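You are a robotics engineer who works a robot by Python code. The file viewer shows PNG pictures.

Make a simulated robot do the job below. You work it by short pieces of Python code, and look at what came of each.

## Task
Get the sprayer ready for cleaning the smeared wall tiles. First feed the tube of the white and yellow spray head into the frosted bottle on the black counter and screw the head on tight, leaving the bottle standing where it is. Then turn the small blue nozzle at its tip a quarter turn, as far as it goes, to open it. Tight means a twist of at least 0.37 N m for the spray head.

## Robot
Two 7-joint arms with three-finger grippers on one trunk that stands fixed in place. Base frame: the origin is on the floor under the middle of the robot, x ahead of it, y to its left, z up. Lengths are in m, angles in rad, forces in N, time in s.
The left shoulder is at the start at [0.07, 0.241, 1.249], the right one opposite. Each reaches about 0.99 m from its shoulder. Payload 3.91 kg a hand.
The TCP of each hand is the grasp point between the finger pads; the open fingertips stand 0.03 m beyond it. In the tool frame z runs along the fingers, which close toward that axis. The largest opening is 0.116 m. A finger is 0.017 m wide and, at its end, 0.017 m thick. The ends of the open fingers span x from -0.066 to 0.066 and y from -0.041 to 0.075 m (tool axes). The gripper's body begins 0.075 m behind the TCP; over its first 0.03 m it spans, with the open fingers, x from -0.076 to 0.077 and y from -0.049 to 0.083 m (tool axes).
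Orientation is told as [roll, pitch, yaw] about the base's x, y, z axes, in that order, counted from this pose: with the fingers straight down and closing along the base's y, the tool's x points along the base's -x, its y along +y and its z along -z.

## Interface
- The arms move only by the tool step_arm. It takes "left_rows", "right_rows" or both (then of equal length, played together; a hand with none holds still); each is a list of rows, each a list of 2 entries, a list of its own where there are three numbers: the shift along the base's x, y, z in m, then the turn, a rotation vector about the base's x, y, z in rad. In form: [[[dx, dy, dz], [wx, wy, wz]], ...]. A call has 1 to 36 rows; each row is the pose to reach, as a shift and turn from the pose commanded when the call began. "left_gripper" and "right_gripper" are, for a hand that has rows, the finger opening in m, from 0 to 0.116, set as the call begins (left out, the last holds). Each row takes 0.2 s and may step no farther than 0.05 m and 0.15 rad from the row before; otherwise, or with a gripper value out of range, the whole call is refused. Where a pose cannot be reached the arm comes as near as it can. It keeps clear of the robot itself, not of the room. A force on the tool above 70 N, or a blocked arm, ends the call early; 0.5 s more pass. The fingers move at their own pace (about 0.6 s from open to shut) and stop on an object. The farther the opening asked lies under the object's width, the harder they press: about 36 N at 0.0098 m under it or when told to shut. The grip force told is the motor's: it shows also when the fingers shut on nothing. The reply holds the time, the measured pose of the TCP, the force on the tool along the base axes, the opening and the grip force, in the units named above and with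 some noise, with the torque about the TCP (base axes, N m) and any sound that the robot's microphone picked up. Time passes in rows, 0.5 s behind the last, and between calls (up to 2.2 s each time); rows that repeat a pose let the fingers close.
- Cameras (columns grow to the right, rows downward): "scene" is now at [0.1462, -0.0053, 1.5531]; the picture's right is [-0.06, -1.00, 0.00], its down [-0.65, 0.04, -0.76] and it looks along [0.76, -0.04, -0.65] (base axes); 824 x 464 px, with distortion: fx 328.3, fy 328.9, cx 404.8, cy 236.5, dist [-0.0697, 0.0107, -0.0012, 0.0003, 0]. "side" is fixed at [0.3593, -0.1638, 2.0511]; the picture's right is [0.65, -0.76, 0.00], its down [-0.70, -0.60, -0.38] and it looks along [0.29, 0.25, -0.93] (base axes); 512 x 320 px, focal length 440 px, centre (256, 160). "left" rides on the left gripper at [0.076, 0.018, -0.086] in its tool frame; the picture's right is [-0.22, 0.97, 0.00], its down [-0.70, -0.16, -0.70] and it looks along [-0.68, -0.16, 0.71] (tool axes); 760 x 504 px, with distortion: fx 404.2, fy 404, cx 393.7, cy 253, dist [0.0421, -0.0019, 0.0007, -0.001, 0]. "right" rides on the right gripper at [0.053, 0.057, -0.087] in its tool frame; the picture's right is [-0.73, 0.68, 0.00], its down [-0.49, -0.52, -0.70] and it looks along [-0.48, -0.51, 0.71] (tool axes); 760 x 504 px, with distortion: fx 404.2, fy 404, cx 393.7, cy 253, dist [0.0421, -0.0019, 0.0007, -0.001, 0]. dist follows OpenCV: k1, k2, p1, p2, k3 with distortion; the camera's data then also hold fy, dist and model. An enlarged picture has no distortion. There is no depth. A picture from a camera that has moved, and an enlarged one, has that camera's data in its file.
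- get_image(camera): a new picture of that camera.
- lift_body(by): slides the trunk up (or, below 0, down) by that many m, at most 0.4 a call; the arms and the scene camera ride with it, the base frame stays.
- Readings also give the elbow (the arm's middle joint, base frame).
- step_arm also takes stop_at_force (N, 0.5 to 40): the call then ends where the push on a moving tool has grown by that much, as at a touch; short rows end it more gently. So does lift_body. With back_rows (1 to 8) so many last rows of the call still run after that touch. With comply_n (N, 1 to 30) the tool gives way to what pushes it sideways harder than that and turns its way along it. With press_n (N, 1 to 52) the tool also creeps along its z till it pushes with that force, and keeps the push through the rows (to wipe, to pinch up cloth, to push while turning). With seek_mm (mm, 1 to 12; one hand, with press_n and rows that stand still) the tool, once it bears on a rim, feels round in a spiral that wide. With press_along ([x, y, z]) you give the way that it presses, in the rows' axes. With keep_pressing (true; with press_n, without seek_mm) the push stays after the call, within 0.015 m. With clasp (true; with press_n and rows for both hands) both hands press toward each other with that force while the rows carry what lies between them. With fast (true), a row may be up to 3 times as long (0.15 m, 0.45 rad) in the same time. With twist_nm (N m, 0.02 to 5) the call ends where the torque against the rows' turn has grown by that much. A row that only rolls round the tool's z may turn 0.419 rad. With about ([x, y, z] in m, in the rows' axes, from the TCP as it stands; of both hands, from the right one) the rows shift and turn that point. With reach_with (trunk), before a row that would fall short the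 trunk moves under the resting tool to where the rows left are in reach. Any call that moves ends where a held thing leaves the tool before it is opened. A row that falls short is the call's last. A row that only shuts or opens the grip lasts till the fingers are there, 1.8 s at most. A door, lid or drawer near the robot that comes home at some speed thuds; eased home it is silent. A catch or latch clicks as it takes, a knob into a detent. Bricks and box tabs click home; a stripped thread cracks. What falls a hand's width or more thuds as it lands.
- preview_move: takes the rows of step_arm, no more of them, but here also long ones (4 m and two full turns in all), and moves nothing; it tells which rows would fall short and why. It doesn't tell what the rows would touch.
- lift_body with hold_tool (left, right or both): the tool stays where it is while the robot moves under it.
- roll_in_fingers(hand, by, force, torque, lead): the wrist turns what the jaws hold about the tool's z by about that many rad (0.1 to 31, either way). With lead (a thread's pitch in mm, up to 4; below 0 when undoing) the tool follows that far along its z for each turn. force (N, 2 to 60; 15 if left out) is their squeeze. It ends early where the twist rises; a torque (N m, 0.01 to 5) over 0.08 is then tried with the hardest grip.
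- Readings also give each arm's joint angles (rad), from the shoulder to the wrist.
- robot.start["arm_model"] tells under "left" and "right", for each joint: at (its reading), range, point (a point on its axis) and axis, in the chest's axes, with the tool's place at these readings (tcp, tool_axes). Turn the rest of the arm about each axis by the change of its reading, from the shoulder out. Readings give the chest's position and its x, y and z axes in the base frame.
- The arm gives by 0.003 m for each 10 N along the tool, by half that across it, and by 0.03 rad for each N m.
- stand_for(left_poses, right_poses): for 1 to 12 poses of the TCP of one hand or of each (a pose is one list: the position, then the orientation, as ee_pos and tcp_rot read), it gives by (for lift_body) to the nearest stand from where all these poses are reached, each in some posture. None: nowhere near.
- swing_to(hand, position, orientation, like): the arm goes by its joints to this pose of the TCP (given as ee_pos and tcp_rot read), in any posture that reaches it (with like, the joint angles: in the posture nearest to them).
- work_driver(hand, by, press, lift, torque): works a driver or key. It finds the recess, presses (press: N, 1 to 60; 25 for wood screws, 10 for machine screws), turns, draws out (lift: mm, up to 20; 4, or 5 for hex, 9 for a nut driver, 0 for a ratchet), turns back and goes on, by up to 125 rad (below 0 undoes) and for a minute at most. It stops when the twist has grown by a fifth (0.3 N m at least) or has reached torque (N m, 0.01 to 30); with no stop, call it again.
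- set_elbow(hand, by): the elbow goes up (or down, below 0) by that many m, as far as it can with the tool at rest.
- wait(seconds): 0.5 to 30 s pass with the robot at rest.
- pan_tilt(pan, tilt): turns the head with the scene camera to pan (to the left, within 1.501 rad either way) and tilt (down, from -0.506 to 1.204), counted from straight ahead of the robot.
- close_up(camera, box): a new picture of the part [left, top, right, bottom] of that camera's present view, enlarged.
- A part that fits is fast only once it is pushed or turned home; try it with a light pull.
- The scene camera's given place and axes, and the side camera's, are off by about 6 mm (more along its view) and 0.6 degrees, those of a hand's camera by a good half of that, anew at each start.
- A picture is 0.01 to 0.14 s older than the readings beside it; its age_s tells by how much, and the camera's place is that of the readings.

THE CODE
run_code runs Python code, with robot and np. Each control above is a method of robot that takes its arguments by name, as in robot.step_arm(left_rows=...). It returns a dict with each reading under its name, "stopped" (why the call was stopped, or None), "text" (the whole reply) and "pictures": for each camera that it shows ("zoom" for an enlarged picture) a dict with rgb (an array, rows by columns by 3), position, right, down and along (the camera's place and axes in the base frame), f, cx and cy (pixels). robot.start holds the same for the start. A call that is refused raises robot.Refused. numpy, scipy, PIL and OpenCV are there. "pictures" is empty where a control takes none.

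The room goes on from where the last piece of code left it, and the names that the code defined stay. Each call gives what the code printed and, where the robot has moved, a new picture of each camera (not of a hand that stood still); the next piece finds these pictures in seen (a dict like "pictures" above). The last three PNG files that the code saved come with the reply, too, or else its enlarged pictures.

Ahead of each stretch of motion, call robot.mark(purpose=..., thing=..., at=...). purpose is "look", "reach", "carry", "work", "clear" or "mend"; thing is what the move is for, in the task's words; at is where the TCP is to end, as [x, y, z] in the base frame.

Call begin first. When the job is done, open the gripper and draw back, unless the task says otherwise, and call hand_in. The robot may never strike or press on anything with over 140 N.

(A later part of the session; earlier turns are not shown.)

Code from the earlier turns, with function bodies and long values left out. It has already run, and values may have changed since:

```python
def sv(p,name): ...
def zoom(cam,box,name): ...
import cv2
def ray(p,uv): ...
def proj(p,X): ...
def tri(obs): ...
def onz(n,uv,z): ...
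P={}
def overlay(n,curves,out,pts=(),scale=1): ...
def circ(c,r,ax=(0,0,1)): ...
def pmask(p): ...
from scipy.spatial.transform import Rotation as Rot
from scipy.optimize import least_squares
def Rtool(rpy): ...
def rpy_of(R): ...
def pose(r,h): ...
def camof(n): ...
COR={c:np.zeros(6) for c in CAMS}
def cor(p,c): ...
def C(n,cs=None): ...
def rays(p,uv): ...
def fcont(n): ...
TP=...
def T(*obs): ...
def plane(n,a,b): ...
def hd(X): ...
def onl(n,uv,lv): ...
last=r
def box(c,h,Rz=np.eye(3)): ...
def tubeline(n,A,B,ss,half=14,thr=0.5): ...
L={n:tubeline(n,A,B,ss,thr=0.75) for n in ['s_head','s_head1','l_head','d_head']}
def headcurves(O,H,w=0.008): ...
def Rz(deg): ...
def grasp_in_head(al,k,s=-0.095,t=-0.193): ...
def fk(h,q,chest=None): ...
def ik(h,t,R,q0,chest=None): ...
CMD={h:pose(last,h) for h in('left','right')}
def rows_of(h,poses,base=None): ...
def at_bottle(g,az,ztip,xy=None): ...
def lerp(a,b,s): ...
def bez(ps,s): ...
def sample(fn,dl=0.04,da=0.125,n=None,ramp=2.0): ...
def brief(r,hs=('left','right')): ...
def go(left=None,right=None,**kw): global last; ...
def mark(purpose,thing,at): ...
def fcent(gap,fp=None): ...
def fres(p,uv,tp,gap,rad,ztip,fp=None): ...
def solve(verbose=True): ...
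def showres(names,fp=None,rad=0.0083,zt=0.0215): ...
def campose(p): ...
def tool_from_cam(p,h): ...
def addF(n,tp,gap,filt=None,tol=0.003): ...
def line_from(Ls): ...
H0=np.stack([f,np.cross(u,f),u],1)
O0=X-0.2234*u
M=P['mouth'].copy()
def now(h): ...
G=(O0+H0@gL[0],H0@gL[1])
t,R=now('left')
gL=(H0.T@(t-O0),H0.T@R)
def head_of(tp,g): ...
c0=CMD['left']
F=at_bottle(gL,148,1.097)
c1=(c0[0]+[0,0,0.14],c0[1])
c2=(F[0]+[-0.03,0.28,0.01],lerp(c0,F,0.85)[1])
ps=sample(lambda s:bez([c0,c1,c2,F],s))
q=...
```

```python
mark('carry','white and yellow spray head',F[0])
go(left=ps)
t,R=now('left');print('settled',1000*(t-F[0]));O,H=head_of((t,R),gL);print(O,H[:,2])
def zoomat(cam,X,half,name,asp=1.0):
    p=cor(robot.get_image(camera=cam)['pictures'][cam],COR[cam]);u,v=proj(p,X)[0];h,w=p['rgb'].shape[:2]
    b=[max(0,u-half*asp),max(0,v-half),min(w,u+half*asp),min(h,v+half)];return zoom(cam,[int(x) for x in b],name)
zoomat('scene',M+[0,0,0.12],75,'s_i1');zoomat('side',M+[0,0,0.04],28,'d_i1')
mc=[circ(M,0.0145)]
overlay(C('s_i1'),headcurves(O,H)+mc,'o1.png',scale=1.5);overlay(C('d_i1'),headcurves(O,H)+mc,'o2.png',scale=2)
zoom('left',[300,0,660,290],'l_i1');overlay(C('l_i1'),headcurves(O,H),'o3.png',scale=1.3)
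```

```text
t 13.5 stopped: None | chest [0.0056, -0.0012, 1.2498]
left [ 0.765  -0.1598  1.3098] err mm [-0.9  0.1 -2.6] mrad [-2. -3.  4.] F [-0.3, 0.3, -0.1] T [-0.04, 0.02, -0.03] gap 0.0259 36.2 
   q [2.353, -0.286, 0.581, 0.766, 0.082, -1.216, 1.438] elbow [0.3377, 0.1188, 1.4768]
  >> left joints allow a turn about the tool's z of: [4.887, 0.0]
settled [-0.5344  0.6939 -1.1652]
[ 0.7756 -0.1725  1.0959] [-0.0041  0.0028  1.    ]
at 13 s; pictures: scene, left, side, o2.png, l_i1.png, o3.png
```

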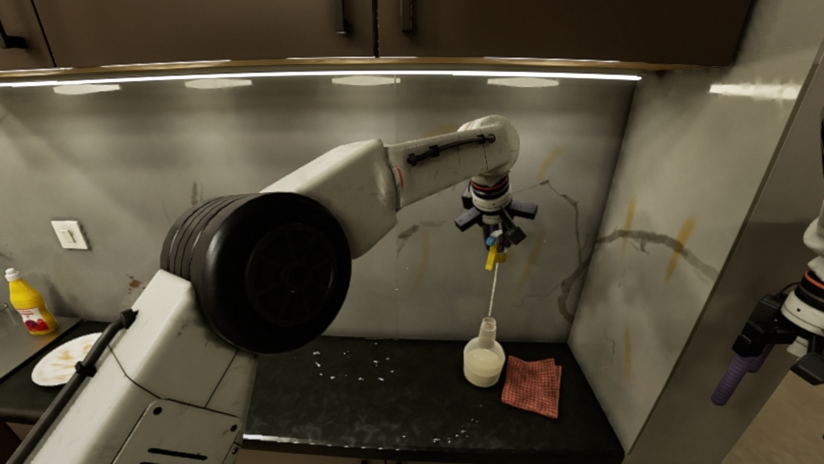

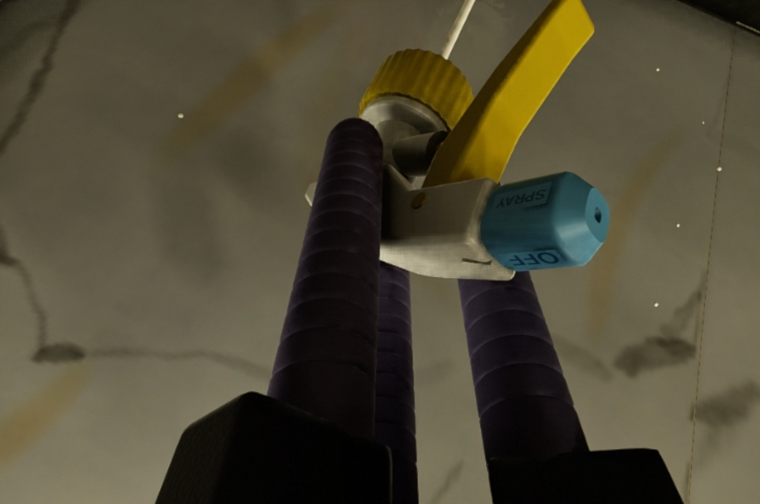

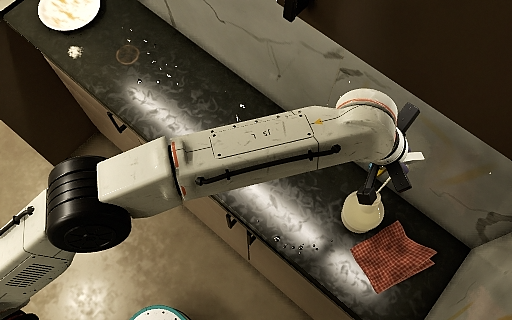

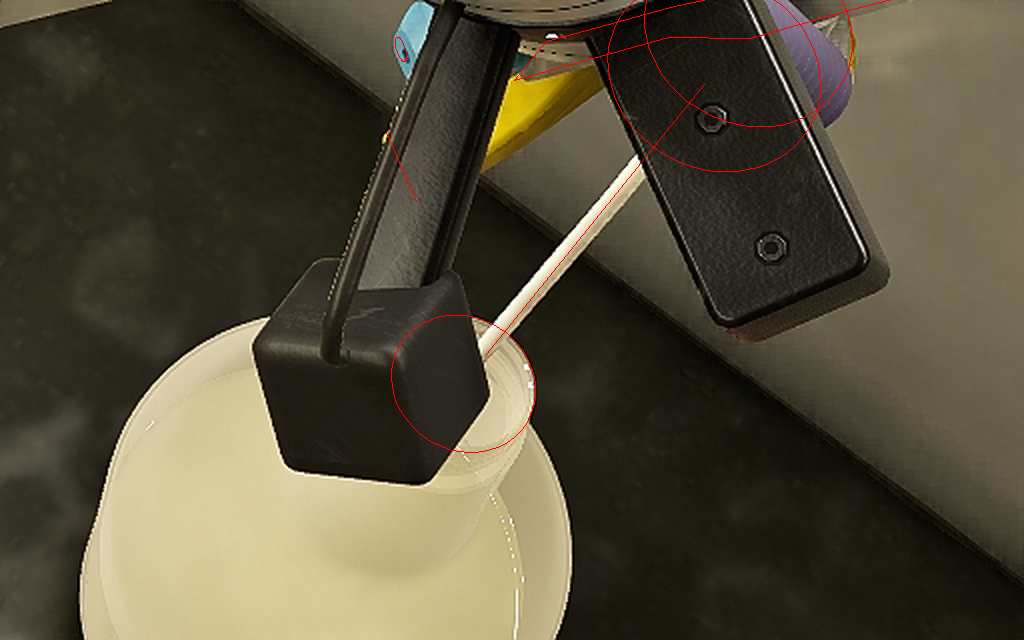

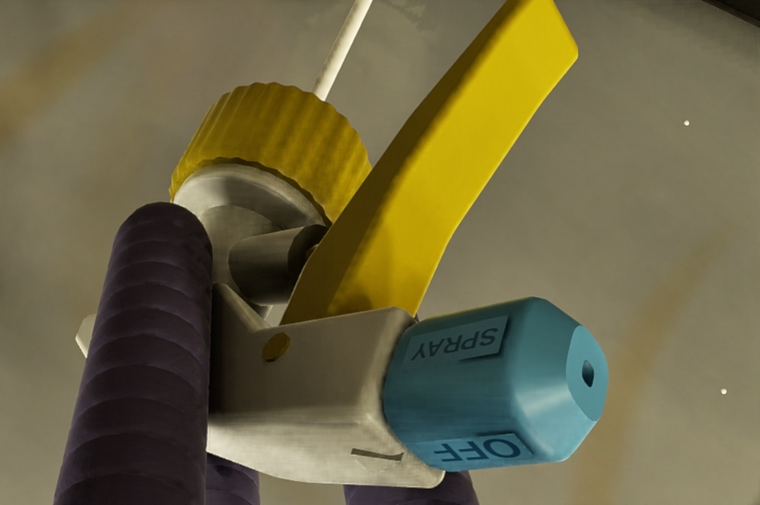

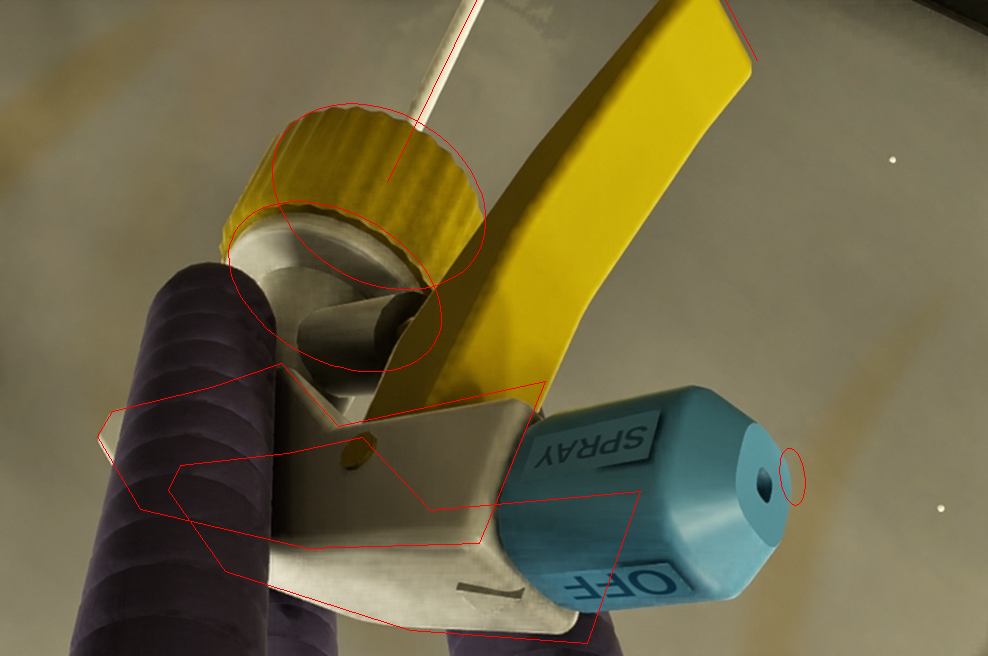

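```python
tpI=(t,R)
zoomat('scene',M+[0,0,0.05],38,'s_i2');zoomat('scene',M+[0,0,0.21],38,'s_i3')
overlay(C('s_i2'),headcurves(O,H)+mc,'o1.png',scale=1.5)
overlay(C('s_i3'),headcurves(O,H)+[circ(t+R@(c+[0,0,z]),0.0083,R[:,2]) for c in fcent(0.0259) for z in(0.0215,)],'o2.png',scale=1.5)
L2={'s_i2':tubeline('s_i2',O,O+H[:,2]*0.15,np.linspace(0.05,0.7,8),thr=0.6),'d_i1':tubeline('d_i1',O,O+H[:,2]*0.15,np.linspace(0.15,0.55,6),half=10,thr=0.4)}
for n in L2:
    o,d=rays(C(n),L2[n]);nn=np.cross(d,H[:,2]);nn/=np.linalg.norm(nn,axis=1)[:,None];print(n,nn[0],1000*nn@(o-O))
```

```text
s_i2 [-0.259  -0.9659  0.0016] [-2.2833 -2.1239 -1.9199 -1.7653 -1.5668 -1.4171 -1.2242 -1.1242]
d_i1 [-0.0057 -1.      0.0027] [-0.8956 -0.7922 -0.5988 -0.4098 -0.27   -0.1334]
at 13 s; pictures: s_i3.png, o1.png, o2.png
```

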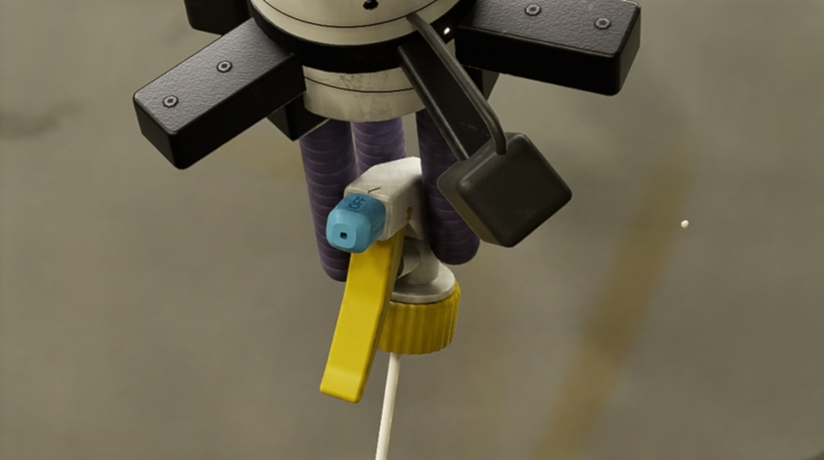

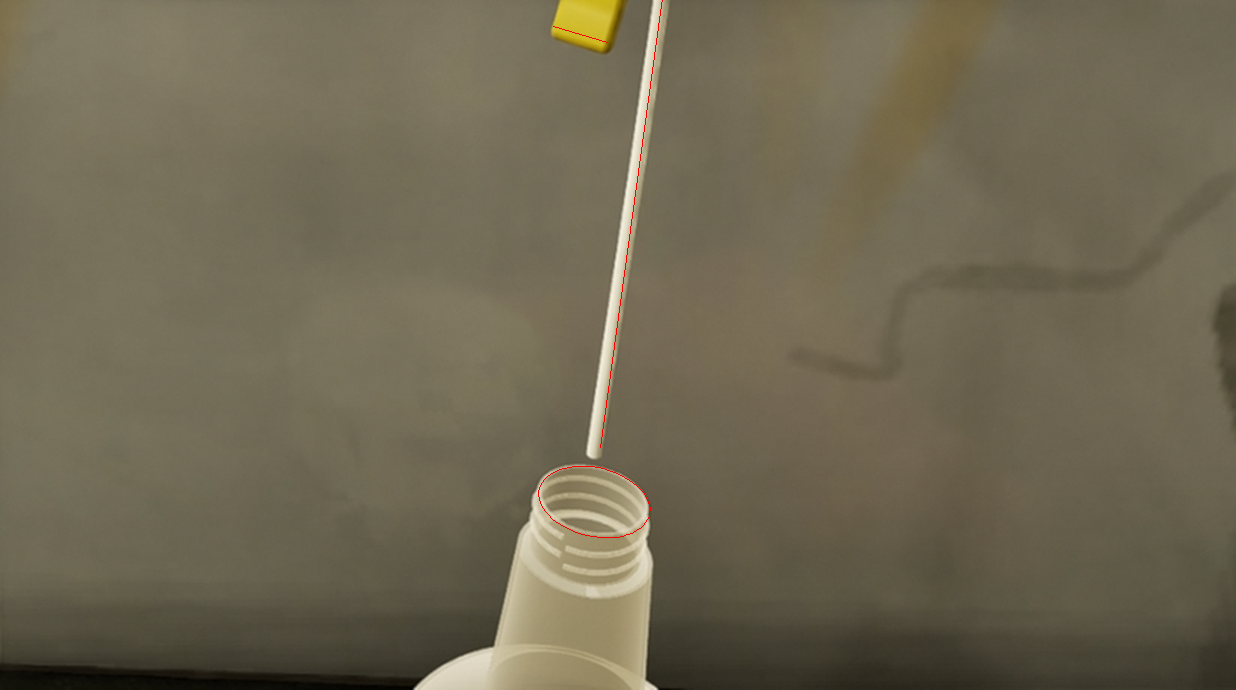

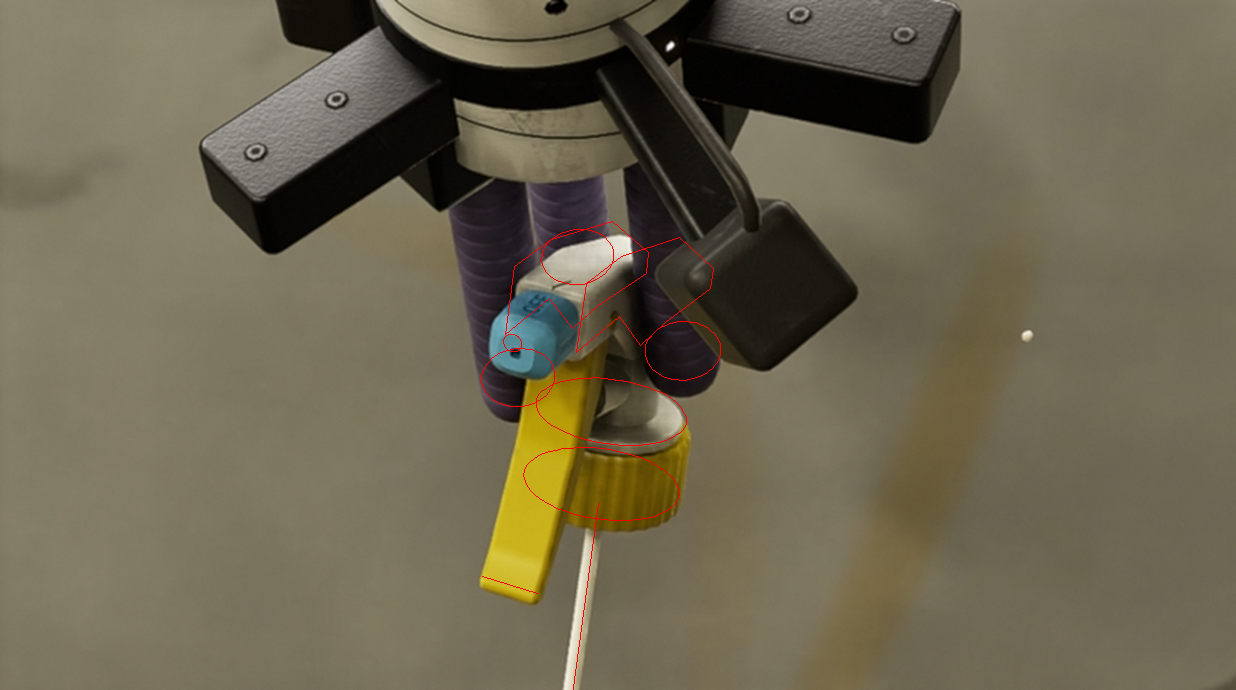

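```python
zoomat('side',M+[0,0,0.2],26,'d_i2')
print(addF('s_i3',tpI,0.0259,lambda uv:((uv[:,0]<328)&(uv[:,1]>145)&(uv[:,1]<200))|((uv[:,0]<345)&(uv[:,1]>255)&(uv[:,1]<290))|((uv[:,0]>432)&(uv[:,0]<485)&(uv[:,1]>243)&(uv[:,1]<275)),tol=0.004))
TP['mouth']+= [('s_bot1',(436.3,61.3)),('s_i2',(395.7,333.3))]
showres(['s_i3'],rad=0.0082,zt=0.0207)
overlay(C('d_i2'),headcurves(O,H)+[circ(t+R@(c+[0,0,z]),0.0083,R[:,2]) for c in fcent(0.0259) for z in(0.0215,)],'o2.png',scale=2)
zoomat('scene',M,14,'s_m')
```

```text
140
at 13 s; pictures: o1.png, o2.png, s_m.png
```

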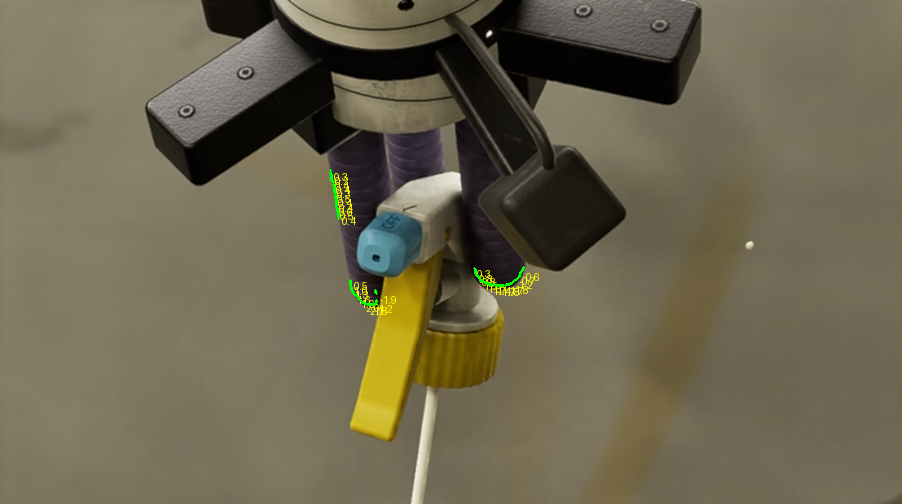

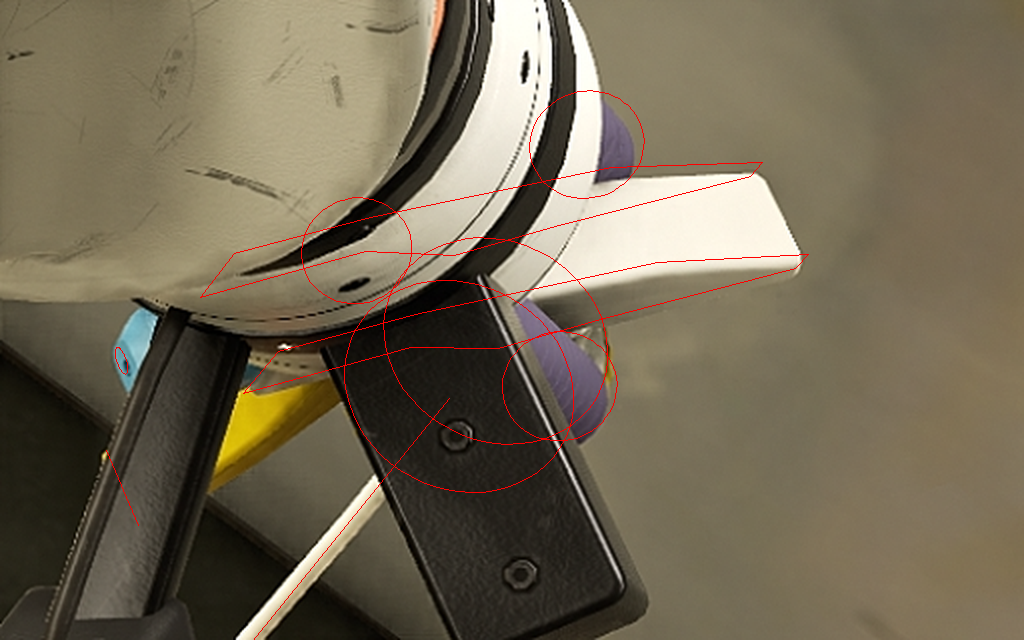

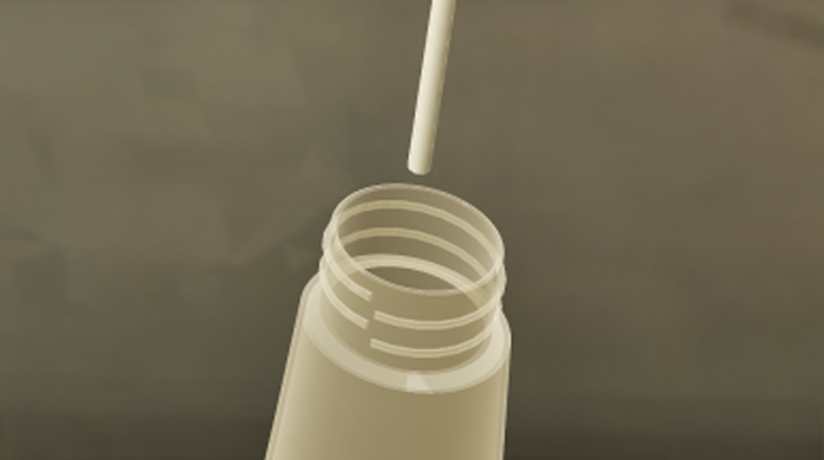

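```python
TP['noz2']=[('s_i3',(343,235)),('l_i1',(588,373)),('d_i2',(62.5,182.5))]
TP['pin2']=[('s_i3',(409,214)),('l_i1',(275,347))]
TP['mouth'].append(('s_m',(418.5,239)))
solve();M=P['mouth'].copy()
# re-derive head model points in the lying pose
u,N,b=line_from({n:L[n][:-1] for n in ['s_head','l_head','d_head']});u*=-np.sign(u[1])
X=np.linalg.lstsq(np.vstack([N,u]),np.r_[b,u@P['noz']],rcond=None)[0]
f=P['noz']-X;fn=np.linalg.norm(f);f/=fn
H0=np.stack([f,np.cross(u,f),u],1);O0=X-0.2234*u
HM={k:hd(P[k]) for k in('noz','pin','tip')};print(HM)
def fit_head(O,H,pts,axis,circs=(),prior=(0.01,0.05)):
    cc={}
    def CC(n):
        if n not in cc: cc[n]=C(n)
        return cc[n]
    def get(x):
        Rr=Rot.from_rotvec(x[3:]).as_matrix();c=O+H@[0,0,0.2];return c+x[:3]-Rr@H@[0,0,0.2],Rr@H
    def res(x):
        O_,H_=get(x);r=[]
        for n,uv,k in pts:
            o,d=rays(CC(n),uv);r+=list(np.cross(O_+H_@(HM[k] if isinstance(k,str) else k)-o,d[0])/0.0004)
        for n,uv in axis:
            o,d=rays(CC(n),uv);nn=np.cross(d[0],H_[:,2]);r.append(nn@(O_-o)/np.linalg.norm(nn)/0.0003)
        return np.r_[r,x[:3]/prior[0],x[3:]/prior[1]]
    s=least_squares(res,np.zeros(6),x_scale=0.001);print('fit',s.x,'res',s.fun.round(1));return get(s.x)
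O,H=head_of(tpI,gL)
O1,H1=fit_head(O,H,[(n,uv,'noz') for n,uv in TP['noz2']]+[(n,uv,'pin') for n,uv in TP['pin2']]+[('s_m',(419.5,167),'tip')],
  [('s_m',(443.5,2)),('s_i3',(393.5,357)),('s_i3',(382,458)),('l_i1',(319,95)),('l_i1',(363,2)),('d_i1',(245,174)),('d_i1',(320,84))])
print(O1,H1[:,2],M)
gL=(H1.T@(tpI[0]-O1),H1.T@tpI[1])
overlay(C('l_i1'),headcurves(O1,H1),'o1.png',scale=1.3);overlay(C('s_i3'),headcurves(O1,H1),'o2.png',scale=1.5);overlay(C('s_m'),headcurves(O1,H1)+[circ(M,0.0145),circ(M-[0,0,0.018],0.0172)],'o3.png',scale=1.2)
```

```text
s_lf median mm 0.11; s_rf median mm 0.28; d_lf median mm 0.21; left0 median mm 0.13; right0 median mm 0.1; left1 median mm 0.17; d_lf1 median mm 0.18; s_i3 median mm 0.15; tip [0.7111 0.6564 0.9075] [0.1 0.5 0.4]
noz [0.7135 0.4529 1.0227] [0.4 0.2 0.2 0.8]
pin [0.7049 0.4499 0.9859] [0.1 0.3 0.3 0.6]
mouth [ 0.776  -0.1732  1.0792] [0.2 0.  0.1 0.2 0. ]
cloth [ 0.8346 -0.2586  0.9097] [0.3 0.3]
a [0.895  0.1596 0.9029] [0.3 0.3 0.6]
b [0.8945 0.0551 0.9034] [0.1 0.1 0. ]
c1 [0.8363 0.1948 0.9029] [0.1 0.2 0.1]
c2 [0.7905 0.1084 0.9029] [0.1 0.1 0.1]
c3 [0.752  0.1837 0.9029] [0.2 0.2 0.3]
c4 [0.7869 0.2579 0.9029] [0.1 0.1 0.1]
noz2 [ 0.7128 -0.1333  1.3181] [0.5 0.6 0.2]
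pin2 [ 0.7405 -0.1604  1.313 ] [0.7 0.7]
scene [ 0.0142  0.004  -0.0011  0.0014 -0.0111 -0.0164] [0.002  0.0012 0.0006 0.001  0.0013 0.0004]
side [ 0.0027  0.0006 -0.0023  0.0034  0.0003 -0.0002] [0.0013 0.0012 0.0015 0.0013 0.0015 0.0011]
left [ 0.0046  0.0011 -0.0025 -0.0037  0.0011 -0.0006] [0.0011 0.0019 0.0016 0.0003 0.0005 0.0006]
right [ 0.001  -0.0009  0.0002 -0.0012 -0.0015  0.0012] [0.0036 0.0036 0.0034 0.0006 0.0008 0.0008]
rad 0.008191452898559229 ztip 0.020648962249268592 counter 0.9023938257770038 0.001610525713771468 fp [0.0001 0.0006] [0.0002 0.0011]
{'noz': array([0.0749, 0.    , 0.2234]), 'pin': array([0.0382, 0.0085, 0.2194]), 'tip': array([0.0001, 0.0001, 0.0018])}
fit [ 0.002  -0.001  -0.0023  0.0063  0.0104  0.0002] res [ 0.   0.5 -0.2  1.3 -1.5  0.5  0.2  1.3  0.1 -0.1  1.5 -1.  -0.1 -2.  -0.2  1.3  0.9  1.4  1.8  2.4 -1.   0.4 -1.3 -2.  -1.6  0.2 -0.1 -0.2  0.1
  0.2  0. ]
[ 0.7755 -0.1722  1.0936] [ 0.0062 -0.0036  1.    ] [ 0.776  -0.1732  1.0792]
at 13 s; pictures: o1.png, o2.png, o3.png
```

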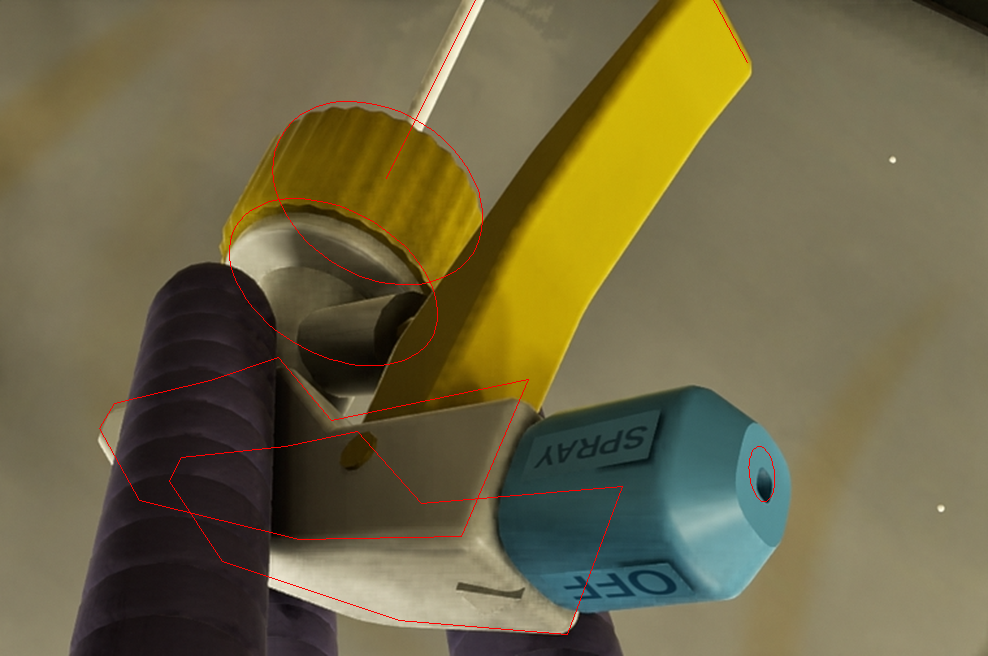

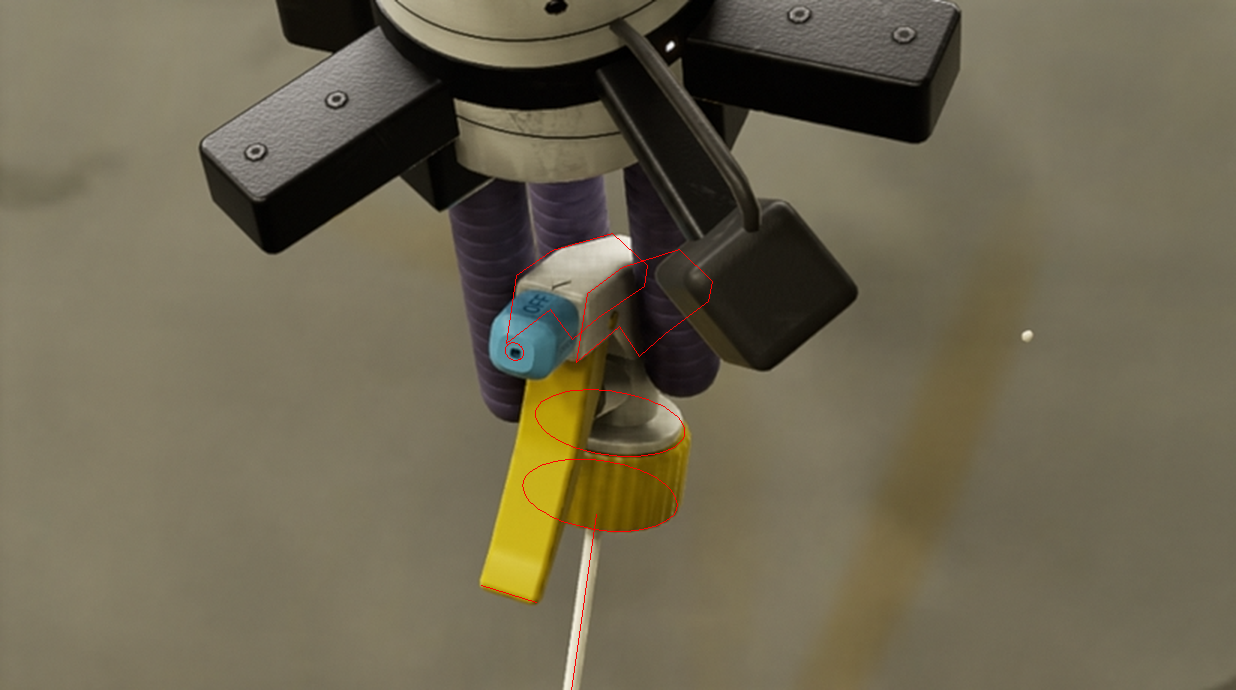

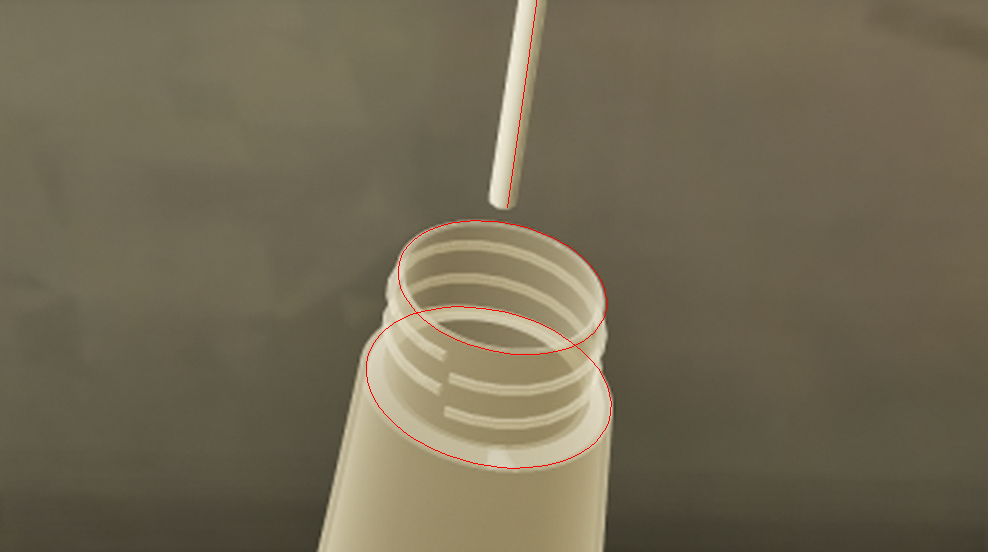

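```python
az0=np.degrees(np.arctan2(H1[1,0],H1[0,0]));z0=O1[2];z1=M[2]+0.007-0.1555
sm=lambda x:(lambda y:y*y*(3-2*y))(np.clip(x,0,1))
ps=sample(lambda s:at_bottle(gL,az0+(198-az0)*sm((s-0.15)/0.8),z0+(z1-z0)*s),dl=0.016,da=0.08);print(len(ps),az0)
pv=robot.preview_move(left_rows=rows_of('left',ps+[at_bottle(gL,a,z1-0.018) for a in(198,170,140,120,100)]))['text'];print(pv)
if pv.startswith('every'):
    mark('carry','tube of the spray head into the frosted bottle',ps[-1][0])
    go(left=ps)
    tp=now('left');O,H=head_of(tp,gL);print('collar',O+H@[0,0,0.1555]-M,H[:,2])
    zoomat('scene',M+[0,0,0.005],18,'s_c1');zoomat('left',M+[0,0,0.005],55,'l_c1');zoomat('side',M+[0,0,0.01],22,'d_c1')
```

```text
17 148.08662559651563
every row is in reach
t 18.9 stopped: None | chest [0.0046, -0.0027, 1.248]
left [ 0.7546 -0.1726  1.1483] err mm [-3.4  0.6  0.1] mrad [ 2. -4.  1.] F [0.1, 0.9, -0.2] T [0.04, -0.01, 0.02] gap 0.0258 35.6 
   q [2.039, -0.367, 0.909, 0.763, -0.77, -1.473, 2.812] elbow [0.378, 0.0848, 1.3814]
  >> left joints allow a turn about the tool's z of: [5.934, 0.0]
collar [-0.0035  0.001   0.0071] [-0.0011 -0.0033  1.    ]
at 19 s; pictures: scene, left, side, s_c1.png, l_c1.png, d_c1.png
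```

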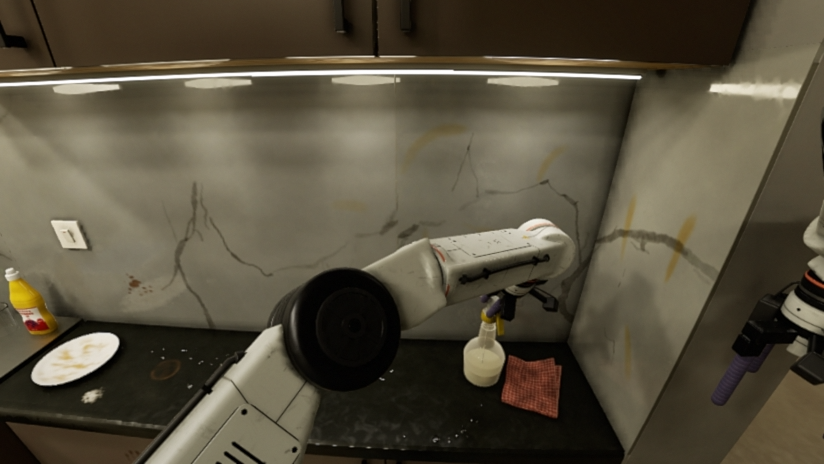

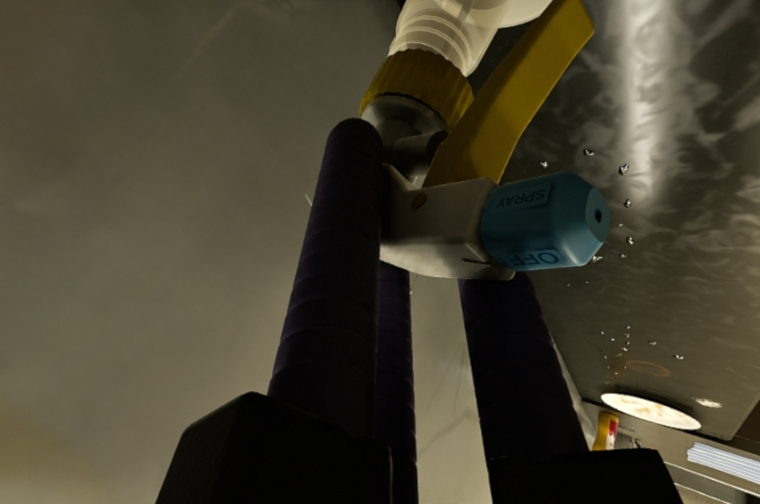

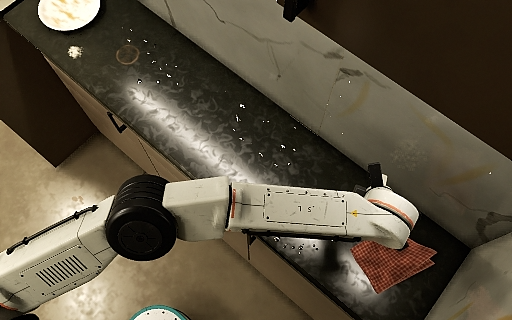

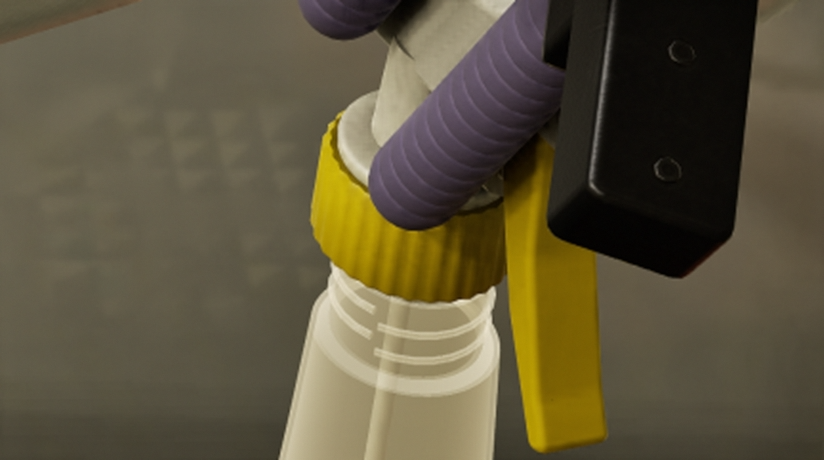

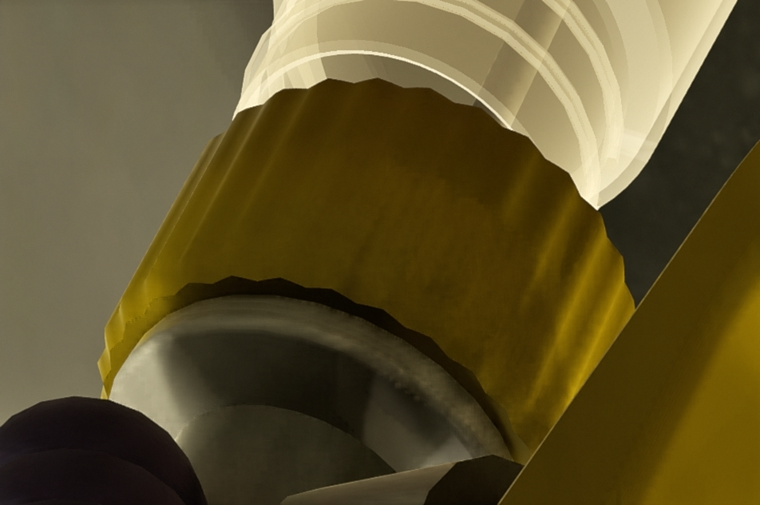

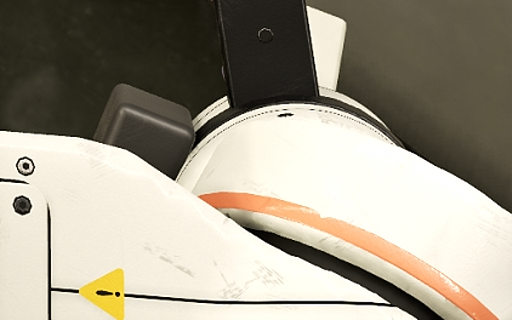

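```python
mc=[circ(M,0.0145),circ(M-[0,0,0.018],0.0172)]
overlay(C('s_c1'),headcurves(O,H)[2:5]+mc,'o1.png',scale=1.5);overlay(C('l_c1'),headcurves(O,H)[2:5]+mc,'o2.png',scale=1.5)
```

```text
at 19 s; pictures: o1.png, o2.png
```

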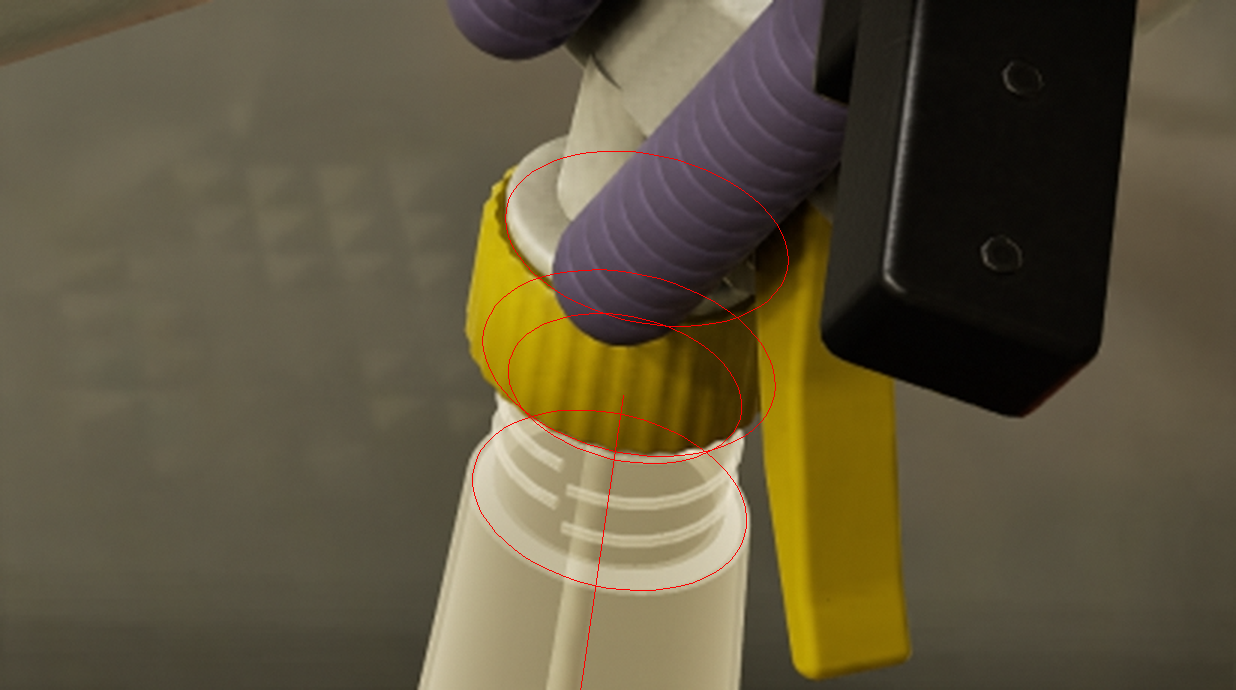

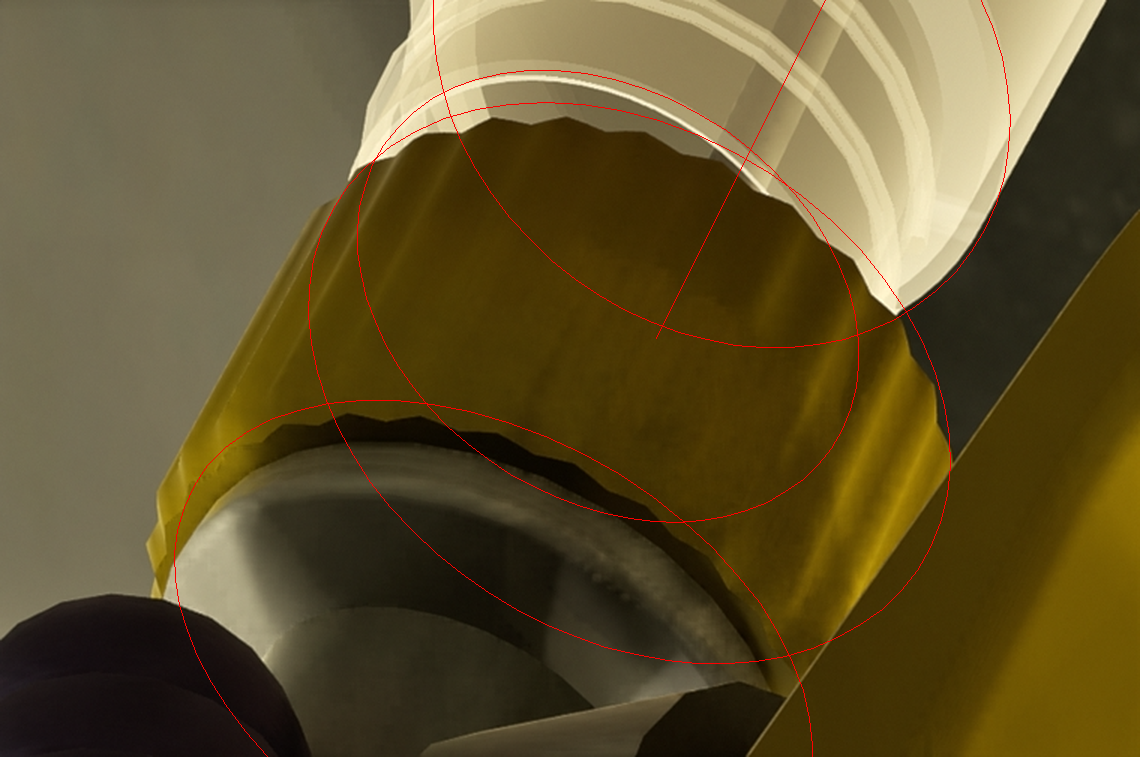

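```python
zoom('left',[300,0,660,290],'l_c2')
def axis_xy(obs,u,z):
    A=[];b=[]
    for n,uv in obs:
        o,d=rays(C(n),uv);nn=np.cross(d[0],u);nn/=np.linalg.norm(nn);A.append(nn[:2]);b.append(nn@o-nn[2]*z)
    x=np.linalg.lstsq(np.array(A),np.array(b),rcond=None)[0];return x,1000*(np.array(A)@x-b)
cx,e=axis_xy([('s_c1',(398.5,303)),('s_c1',(374,458)),('l_c2',(319,95)),('l_c2',(363,2))],H[:,2],M[2]+0.007);print(cx,e,cx-M[:2])
def circ_res(n,uv,c,r,ax=(0,0,1)):
    ax=np.array(ax,float);a=np.cross(ax,[1,0,0] if abs(ax[0])<.9 else [0,1,0]);a/=np.linalg.norm(a);b=np.cross(ax,a)
    tt=np.linspace(0,2*np.pi,1440)[:,None];X=c+r*(np.cos(tt)*a+np.sin(tt)*b);p=C(n);poly=proj(p,X).astype(np.float32)
    sc=((c-p['position'])@p['along'])/p['f']
    return np.array([cv2.pointPolygonTest(poly,(float(u_),float(v_)),True)*sc for u_,v_ in uv])
rimL=[(240,92),(255,77),(280,63),(320,53),(360,51.5),(400,58),(440,74),(475,95),(505,122)]
ledgeL=[(600,208),(622,192),(642,170)]
def res(x):
    o,d=rays(C('s_m'),(418.5,239));o2,d2=rays(C('d_bot'),(308,88))
    return np.r_[circ_res('l_c1',rimL,x[:3],0.0144)/0.0003,circ_res('l_c1',ledgeL,x[:3]-[0,0,0.018],0.0171)/0.0004,np.cross(x[:3]-o,d[0])/0.0005,np.cross(x[:3]-o2,d2[0])/0.001]
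s=least_squares(res,M,x_scale=0.001,diff_step=1e-4);print(s.x,s.x-M,s.fun.round(1));Mn=s.x
print('collar - neck',cx-Mn[:2])
```

```text
[ 0.7745 -0.1704] [-0.2134  0.2146  0.2483 -0.2491] [-0.0016  0.0028]
[ 0.7769 -0.1736  1.0796] [ 0.0009 -0.0004  0.0005] [-1.9 -1.5 -0.6  0.3  0.4  0.3  0.3  0.1  0.2 -0.8 -1.2 -1.6  0.6  1.9  0.2  0.4  1.   0.2]
collar - neck [-0.0024  0.0032]
at 19 s; pictures: l_c2.png
```

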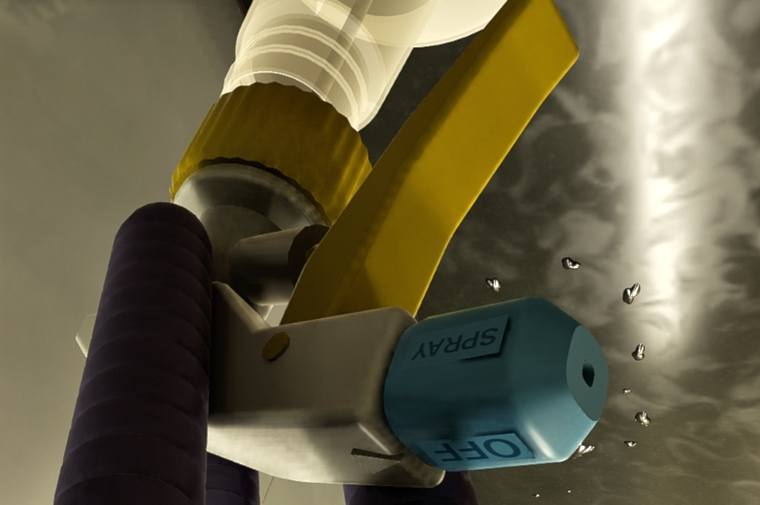

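```python
tpA=tp;offA=np.array([-0.0026,0.0031])
def off_now():
    tp=now('left');O_,H_=head_of(tp,gL);Oa,Ha=head_of(tpA,gL);c=O_+H_@[0,0,0.1555]
    print('offset mm',1000*((c-(Oa+Ha@[0,0,0.1555]))[:2]+offA),'collar over rim',1000*(c[2]-M[2]),'axis',H_[:,2],'az',np.degrees(np.arctan2(H_[1,0],H_[0,0]))%360);return tp
XY=M[:2]+[0.0018,-0.0028]
go(left=[at_bottle(gL,198,z1-0.002,(XY+M[:2])/2),at_bottle(gL,198,z1-0.0045,XY)])
tp=off_now()
zoomat('scene',M+[0,0,0.005],18,'s_c1');zoomat('left',M+[0,0,0.005],55,'l_c1')
```

```text
t 19.8 stopped: None | chest [0.0051, -0.0019, 1.249]
left [ 0.7573 -0.1749  1.144 ] err mm [-2.5  1.1  0.3] mrad [ 2. -4.  1.] F [-0.2, -0.7, -0.3] T [-0.04, -0.03, 0.0] gap 0.0258 35.6 
   q [2.009, -0.37, 0.935, 0.733, -0.803, -1.491, 2.813] elbow [0.3811, 0.0851, 1.3743]
  >> left joints allow a turn about the tool's z of: [5.934, -0.175]
offset mm [1.5851 0.0784] collar over rim 2.8522868634142107 axis [-0.0007 -0.0025  1.    ] az 197.99953064448383
at 20 s; pictures: scene, left, side, s_c1.png, l_c1.png
```

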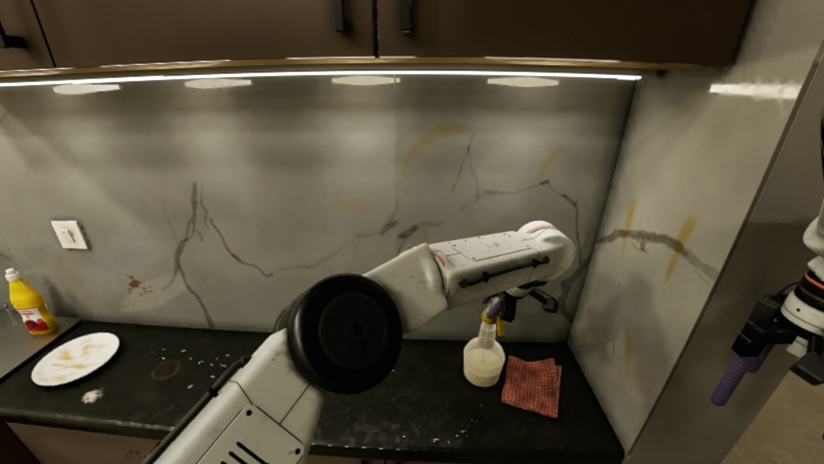

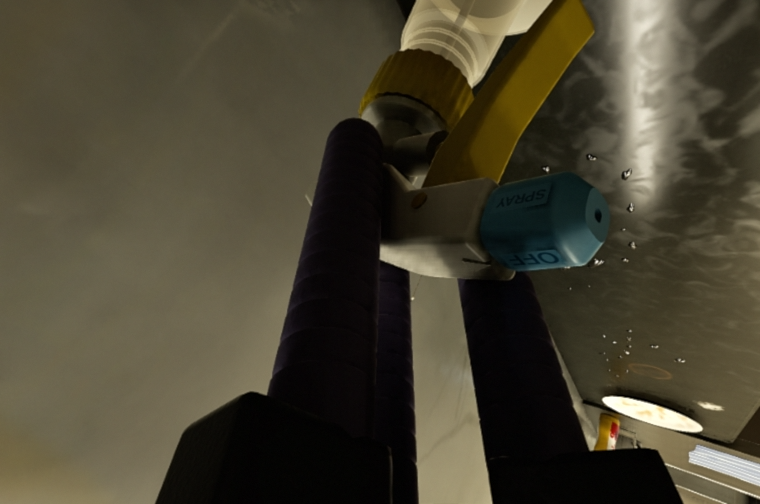

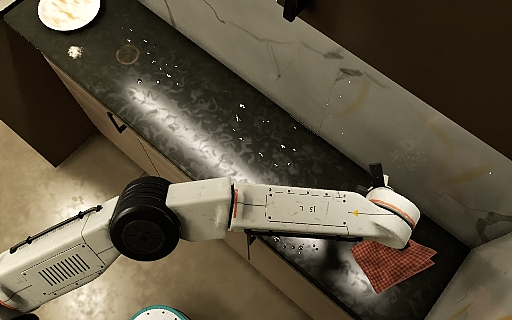

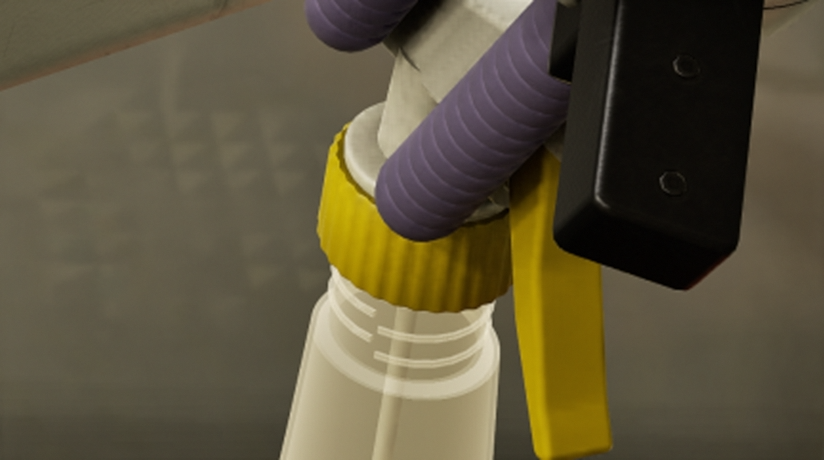

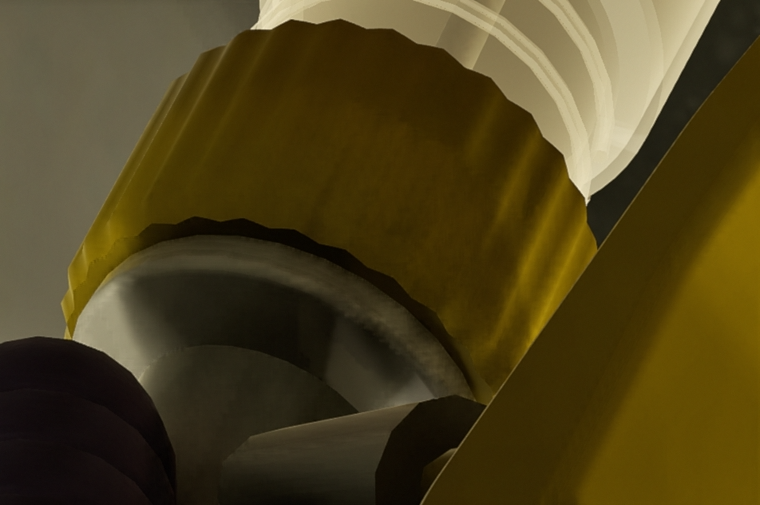

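```python
XY=XY+[-0.001,0]
zs=z1-0.0045-0.0013*np.arange(1,15)
ps=[at_bottle(gL,198,z,XY) for z in zs]
mark('carry','spray head onto the bottle neck',ps[-1][0])
go(left=ps,stop_at_force=5)
tp=off_now()
zoomat('scene',M+[0,0,0.005],18,'s_c1');zoomat('left',M+[0,0,0.005],75,'l_c1')
```

```text
t 21.7 stopped: stopped in row 7 (left hand): the force on the tool changed by as much as was asked; the commanded pose now lies on the row's line, as far along as the tool got | chest [0.0047, -0.0019, 1.2489]
left [ 0.7566 -0.1747  1.1408] err mm [0. 0. 0.] mrad [0. 0. 0.] F [0.0, -0.1, 1.6] T [-0.05, -0.05, -0.02] gap 0.0258 35.8 
   q [2.011, -0.37, 0.925, 0.747, -0.805, -1.475, 2.819] elbow [0.3814, 0.0817, 1.372]
  >> left joints allow a turn about the tool's z of: [5.934, 0.0]
  >> stopped in row 7 (left hand): the force on the tool changed by as much as was asked; the commanded pose now lies on the row's line, as far along as the tool got
offset mm [0.3792 0.7981] collar over rim -2.278404679044277 axis [-0.0035 -0.0016  1.    ] az 198.0790314922756
at 22 s; pictures: scene, left, side, s_c1.png, l_c1.png
```

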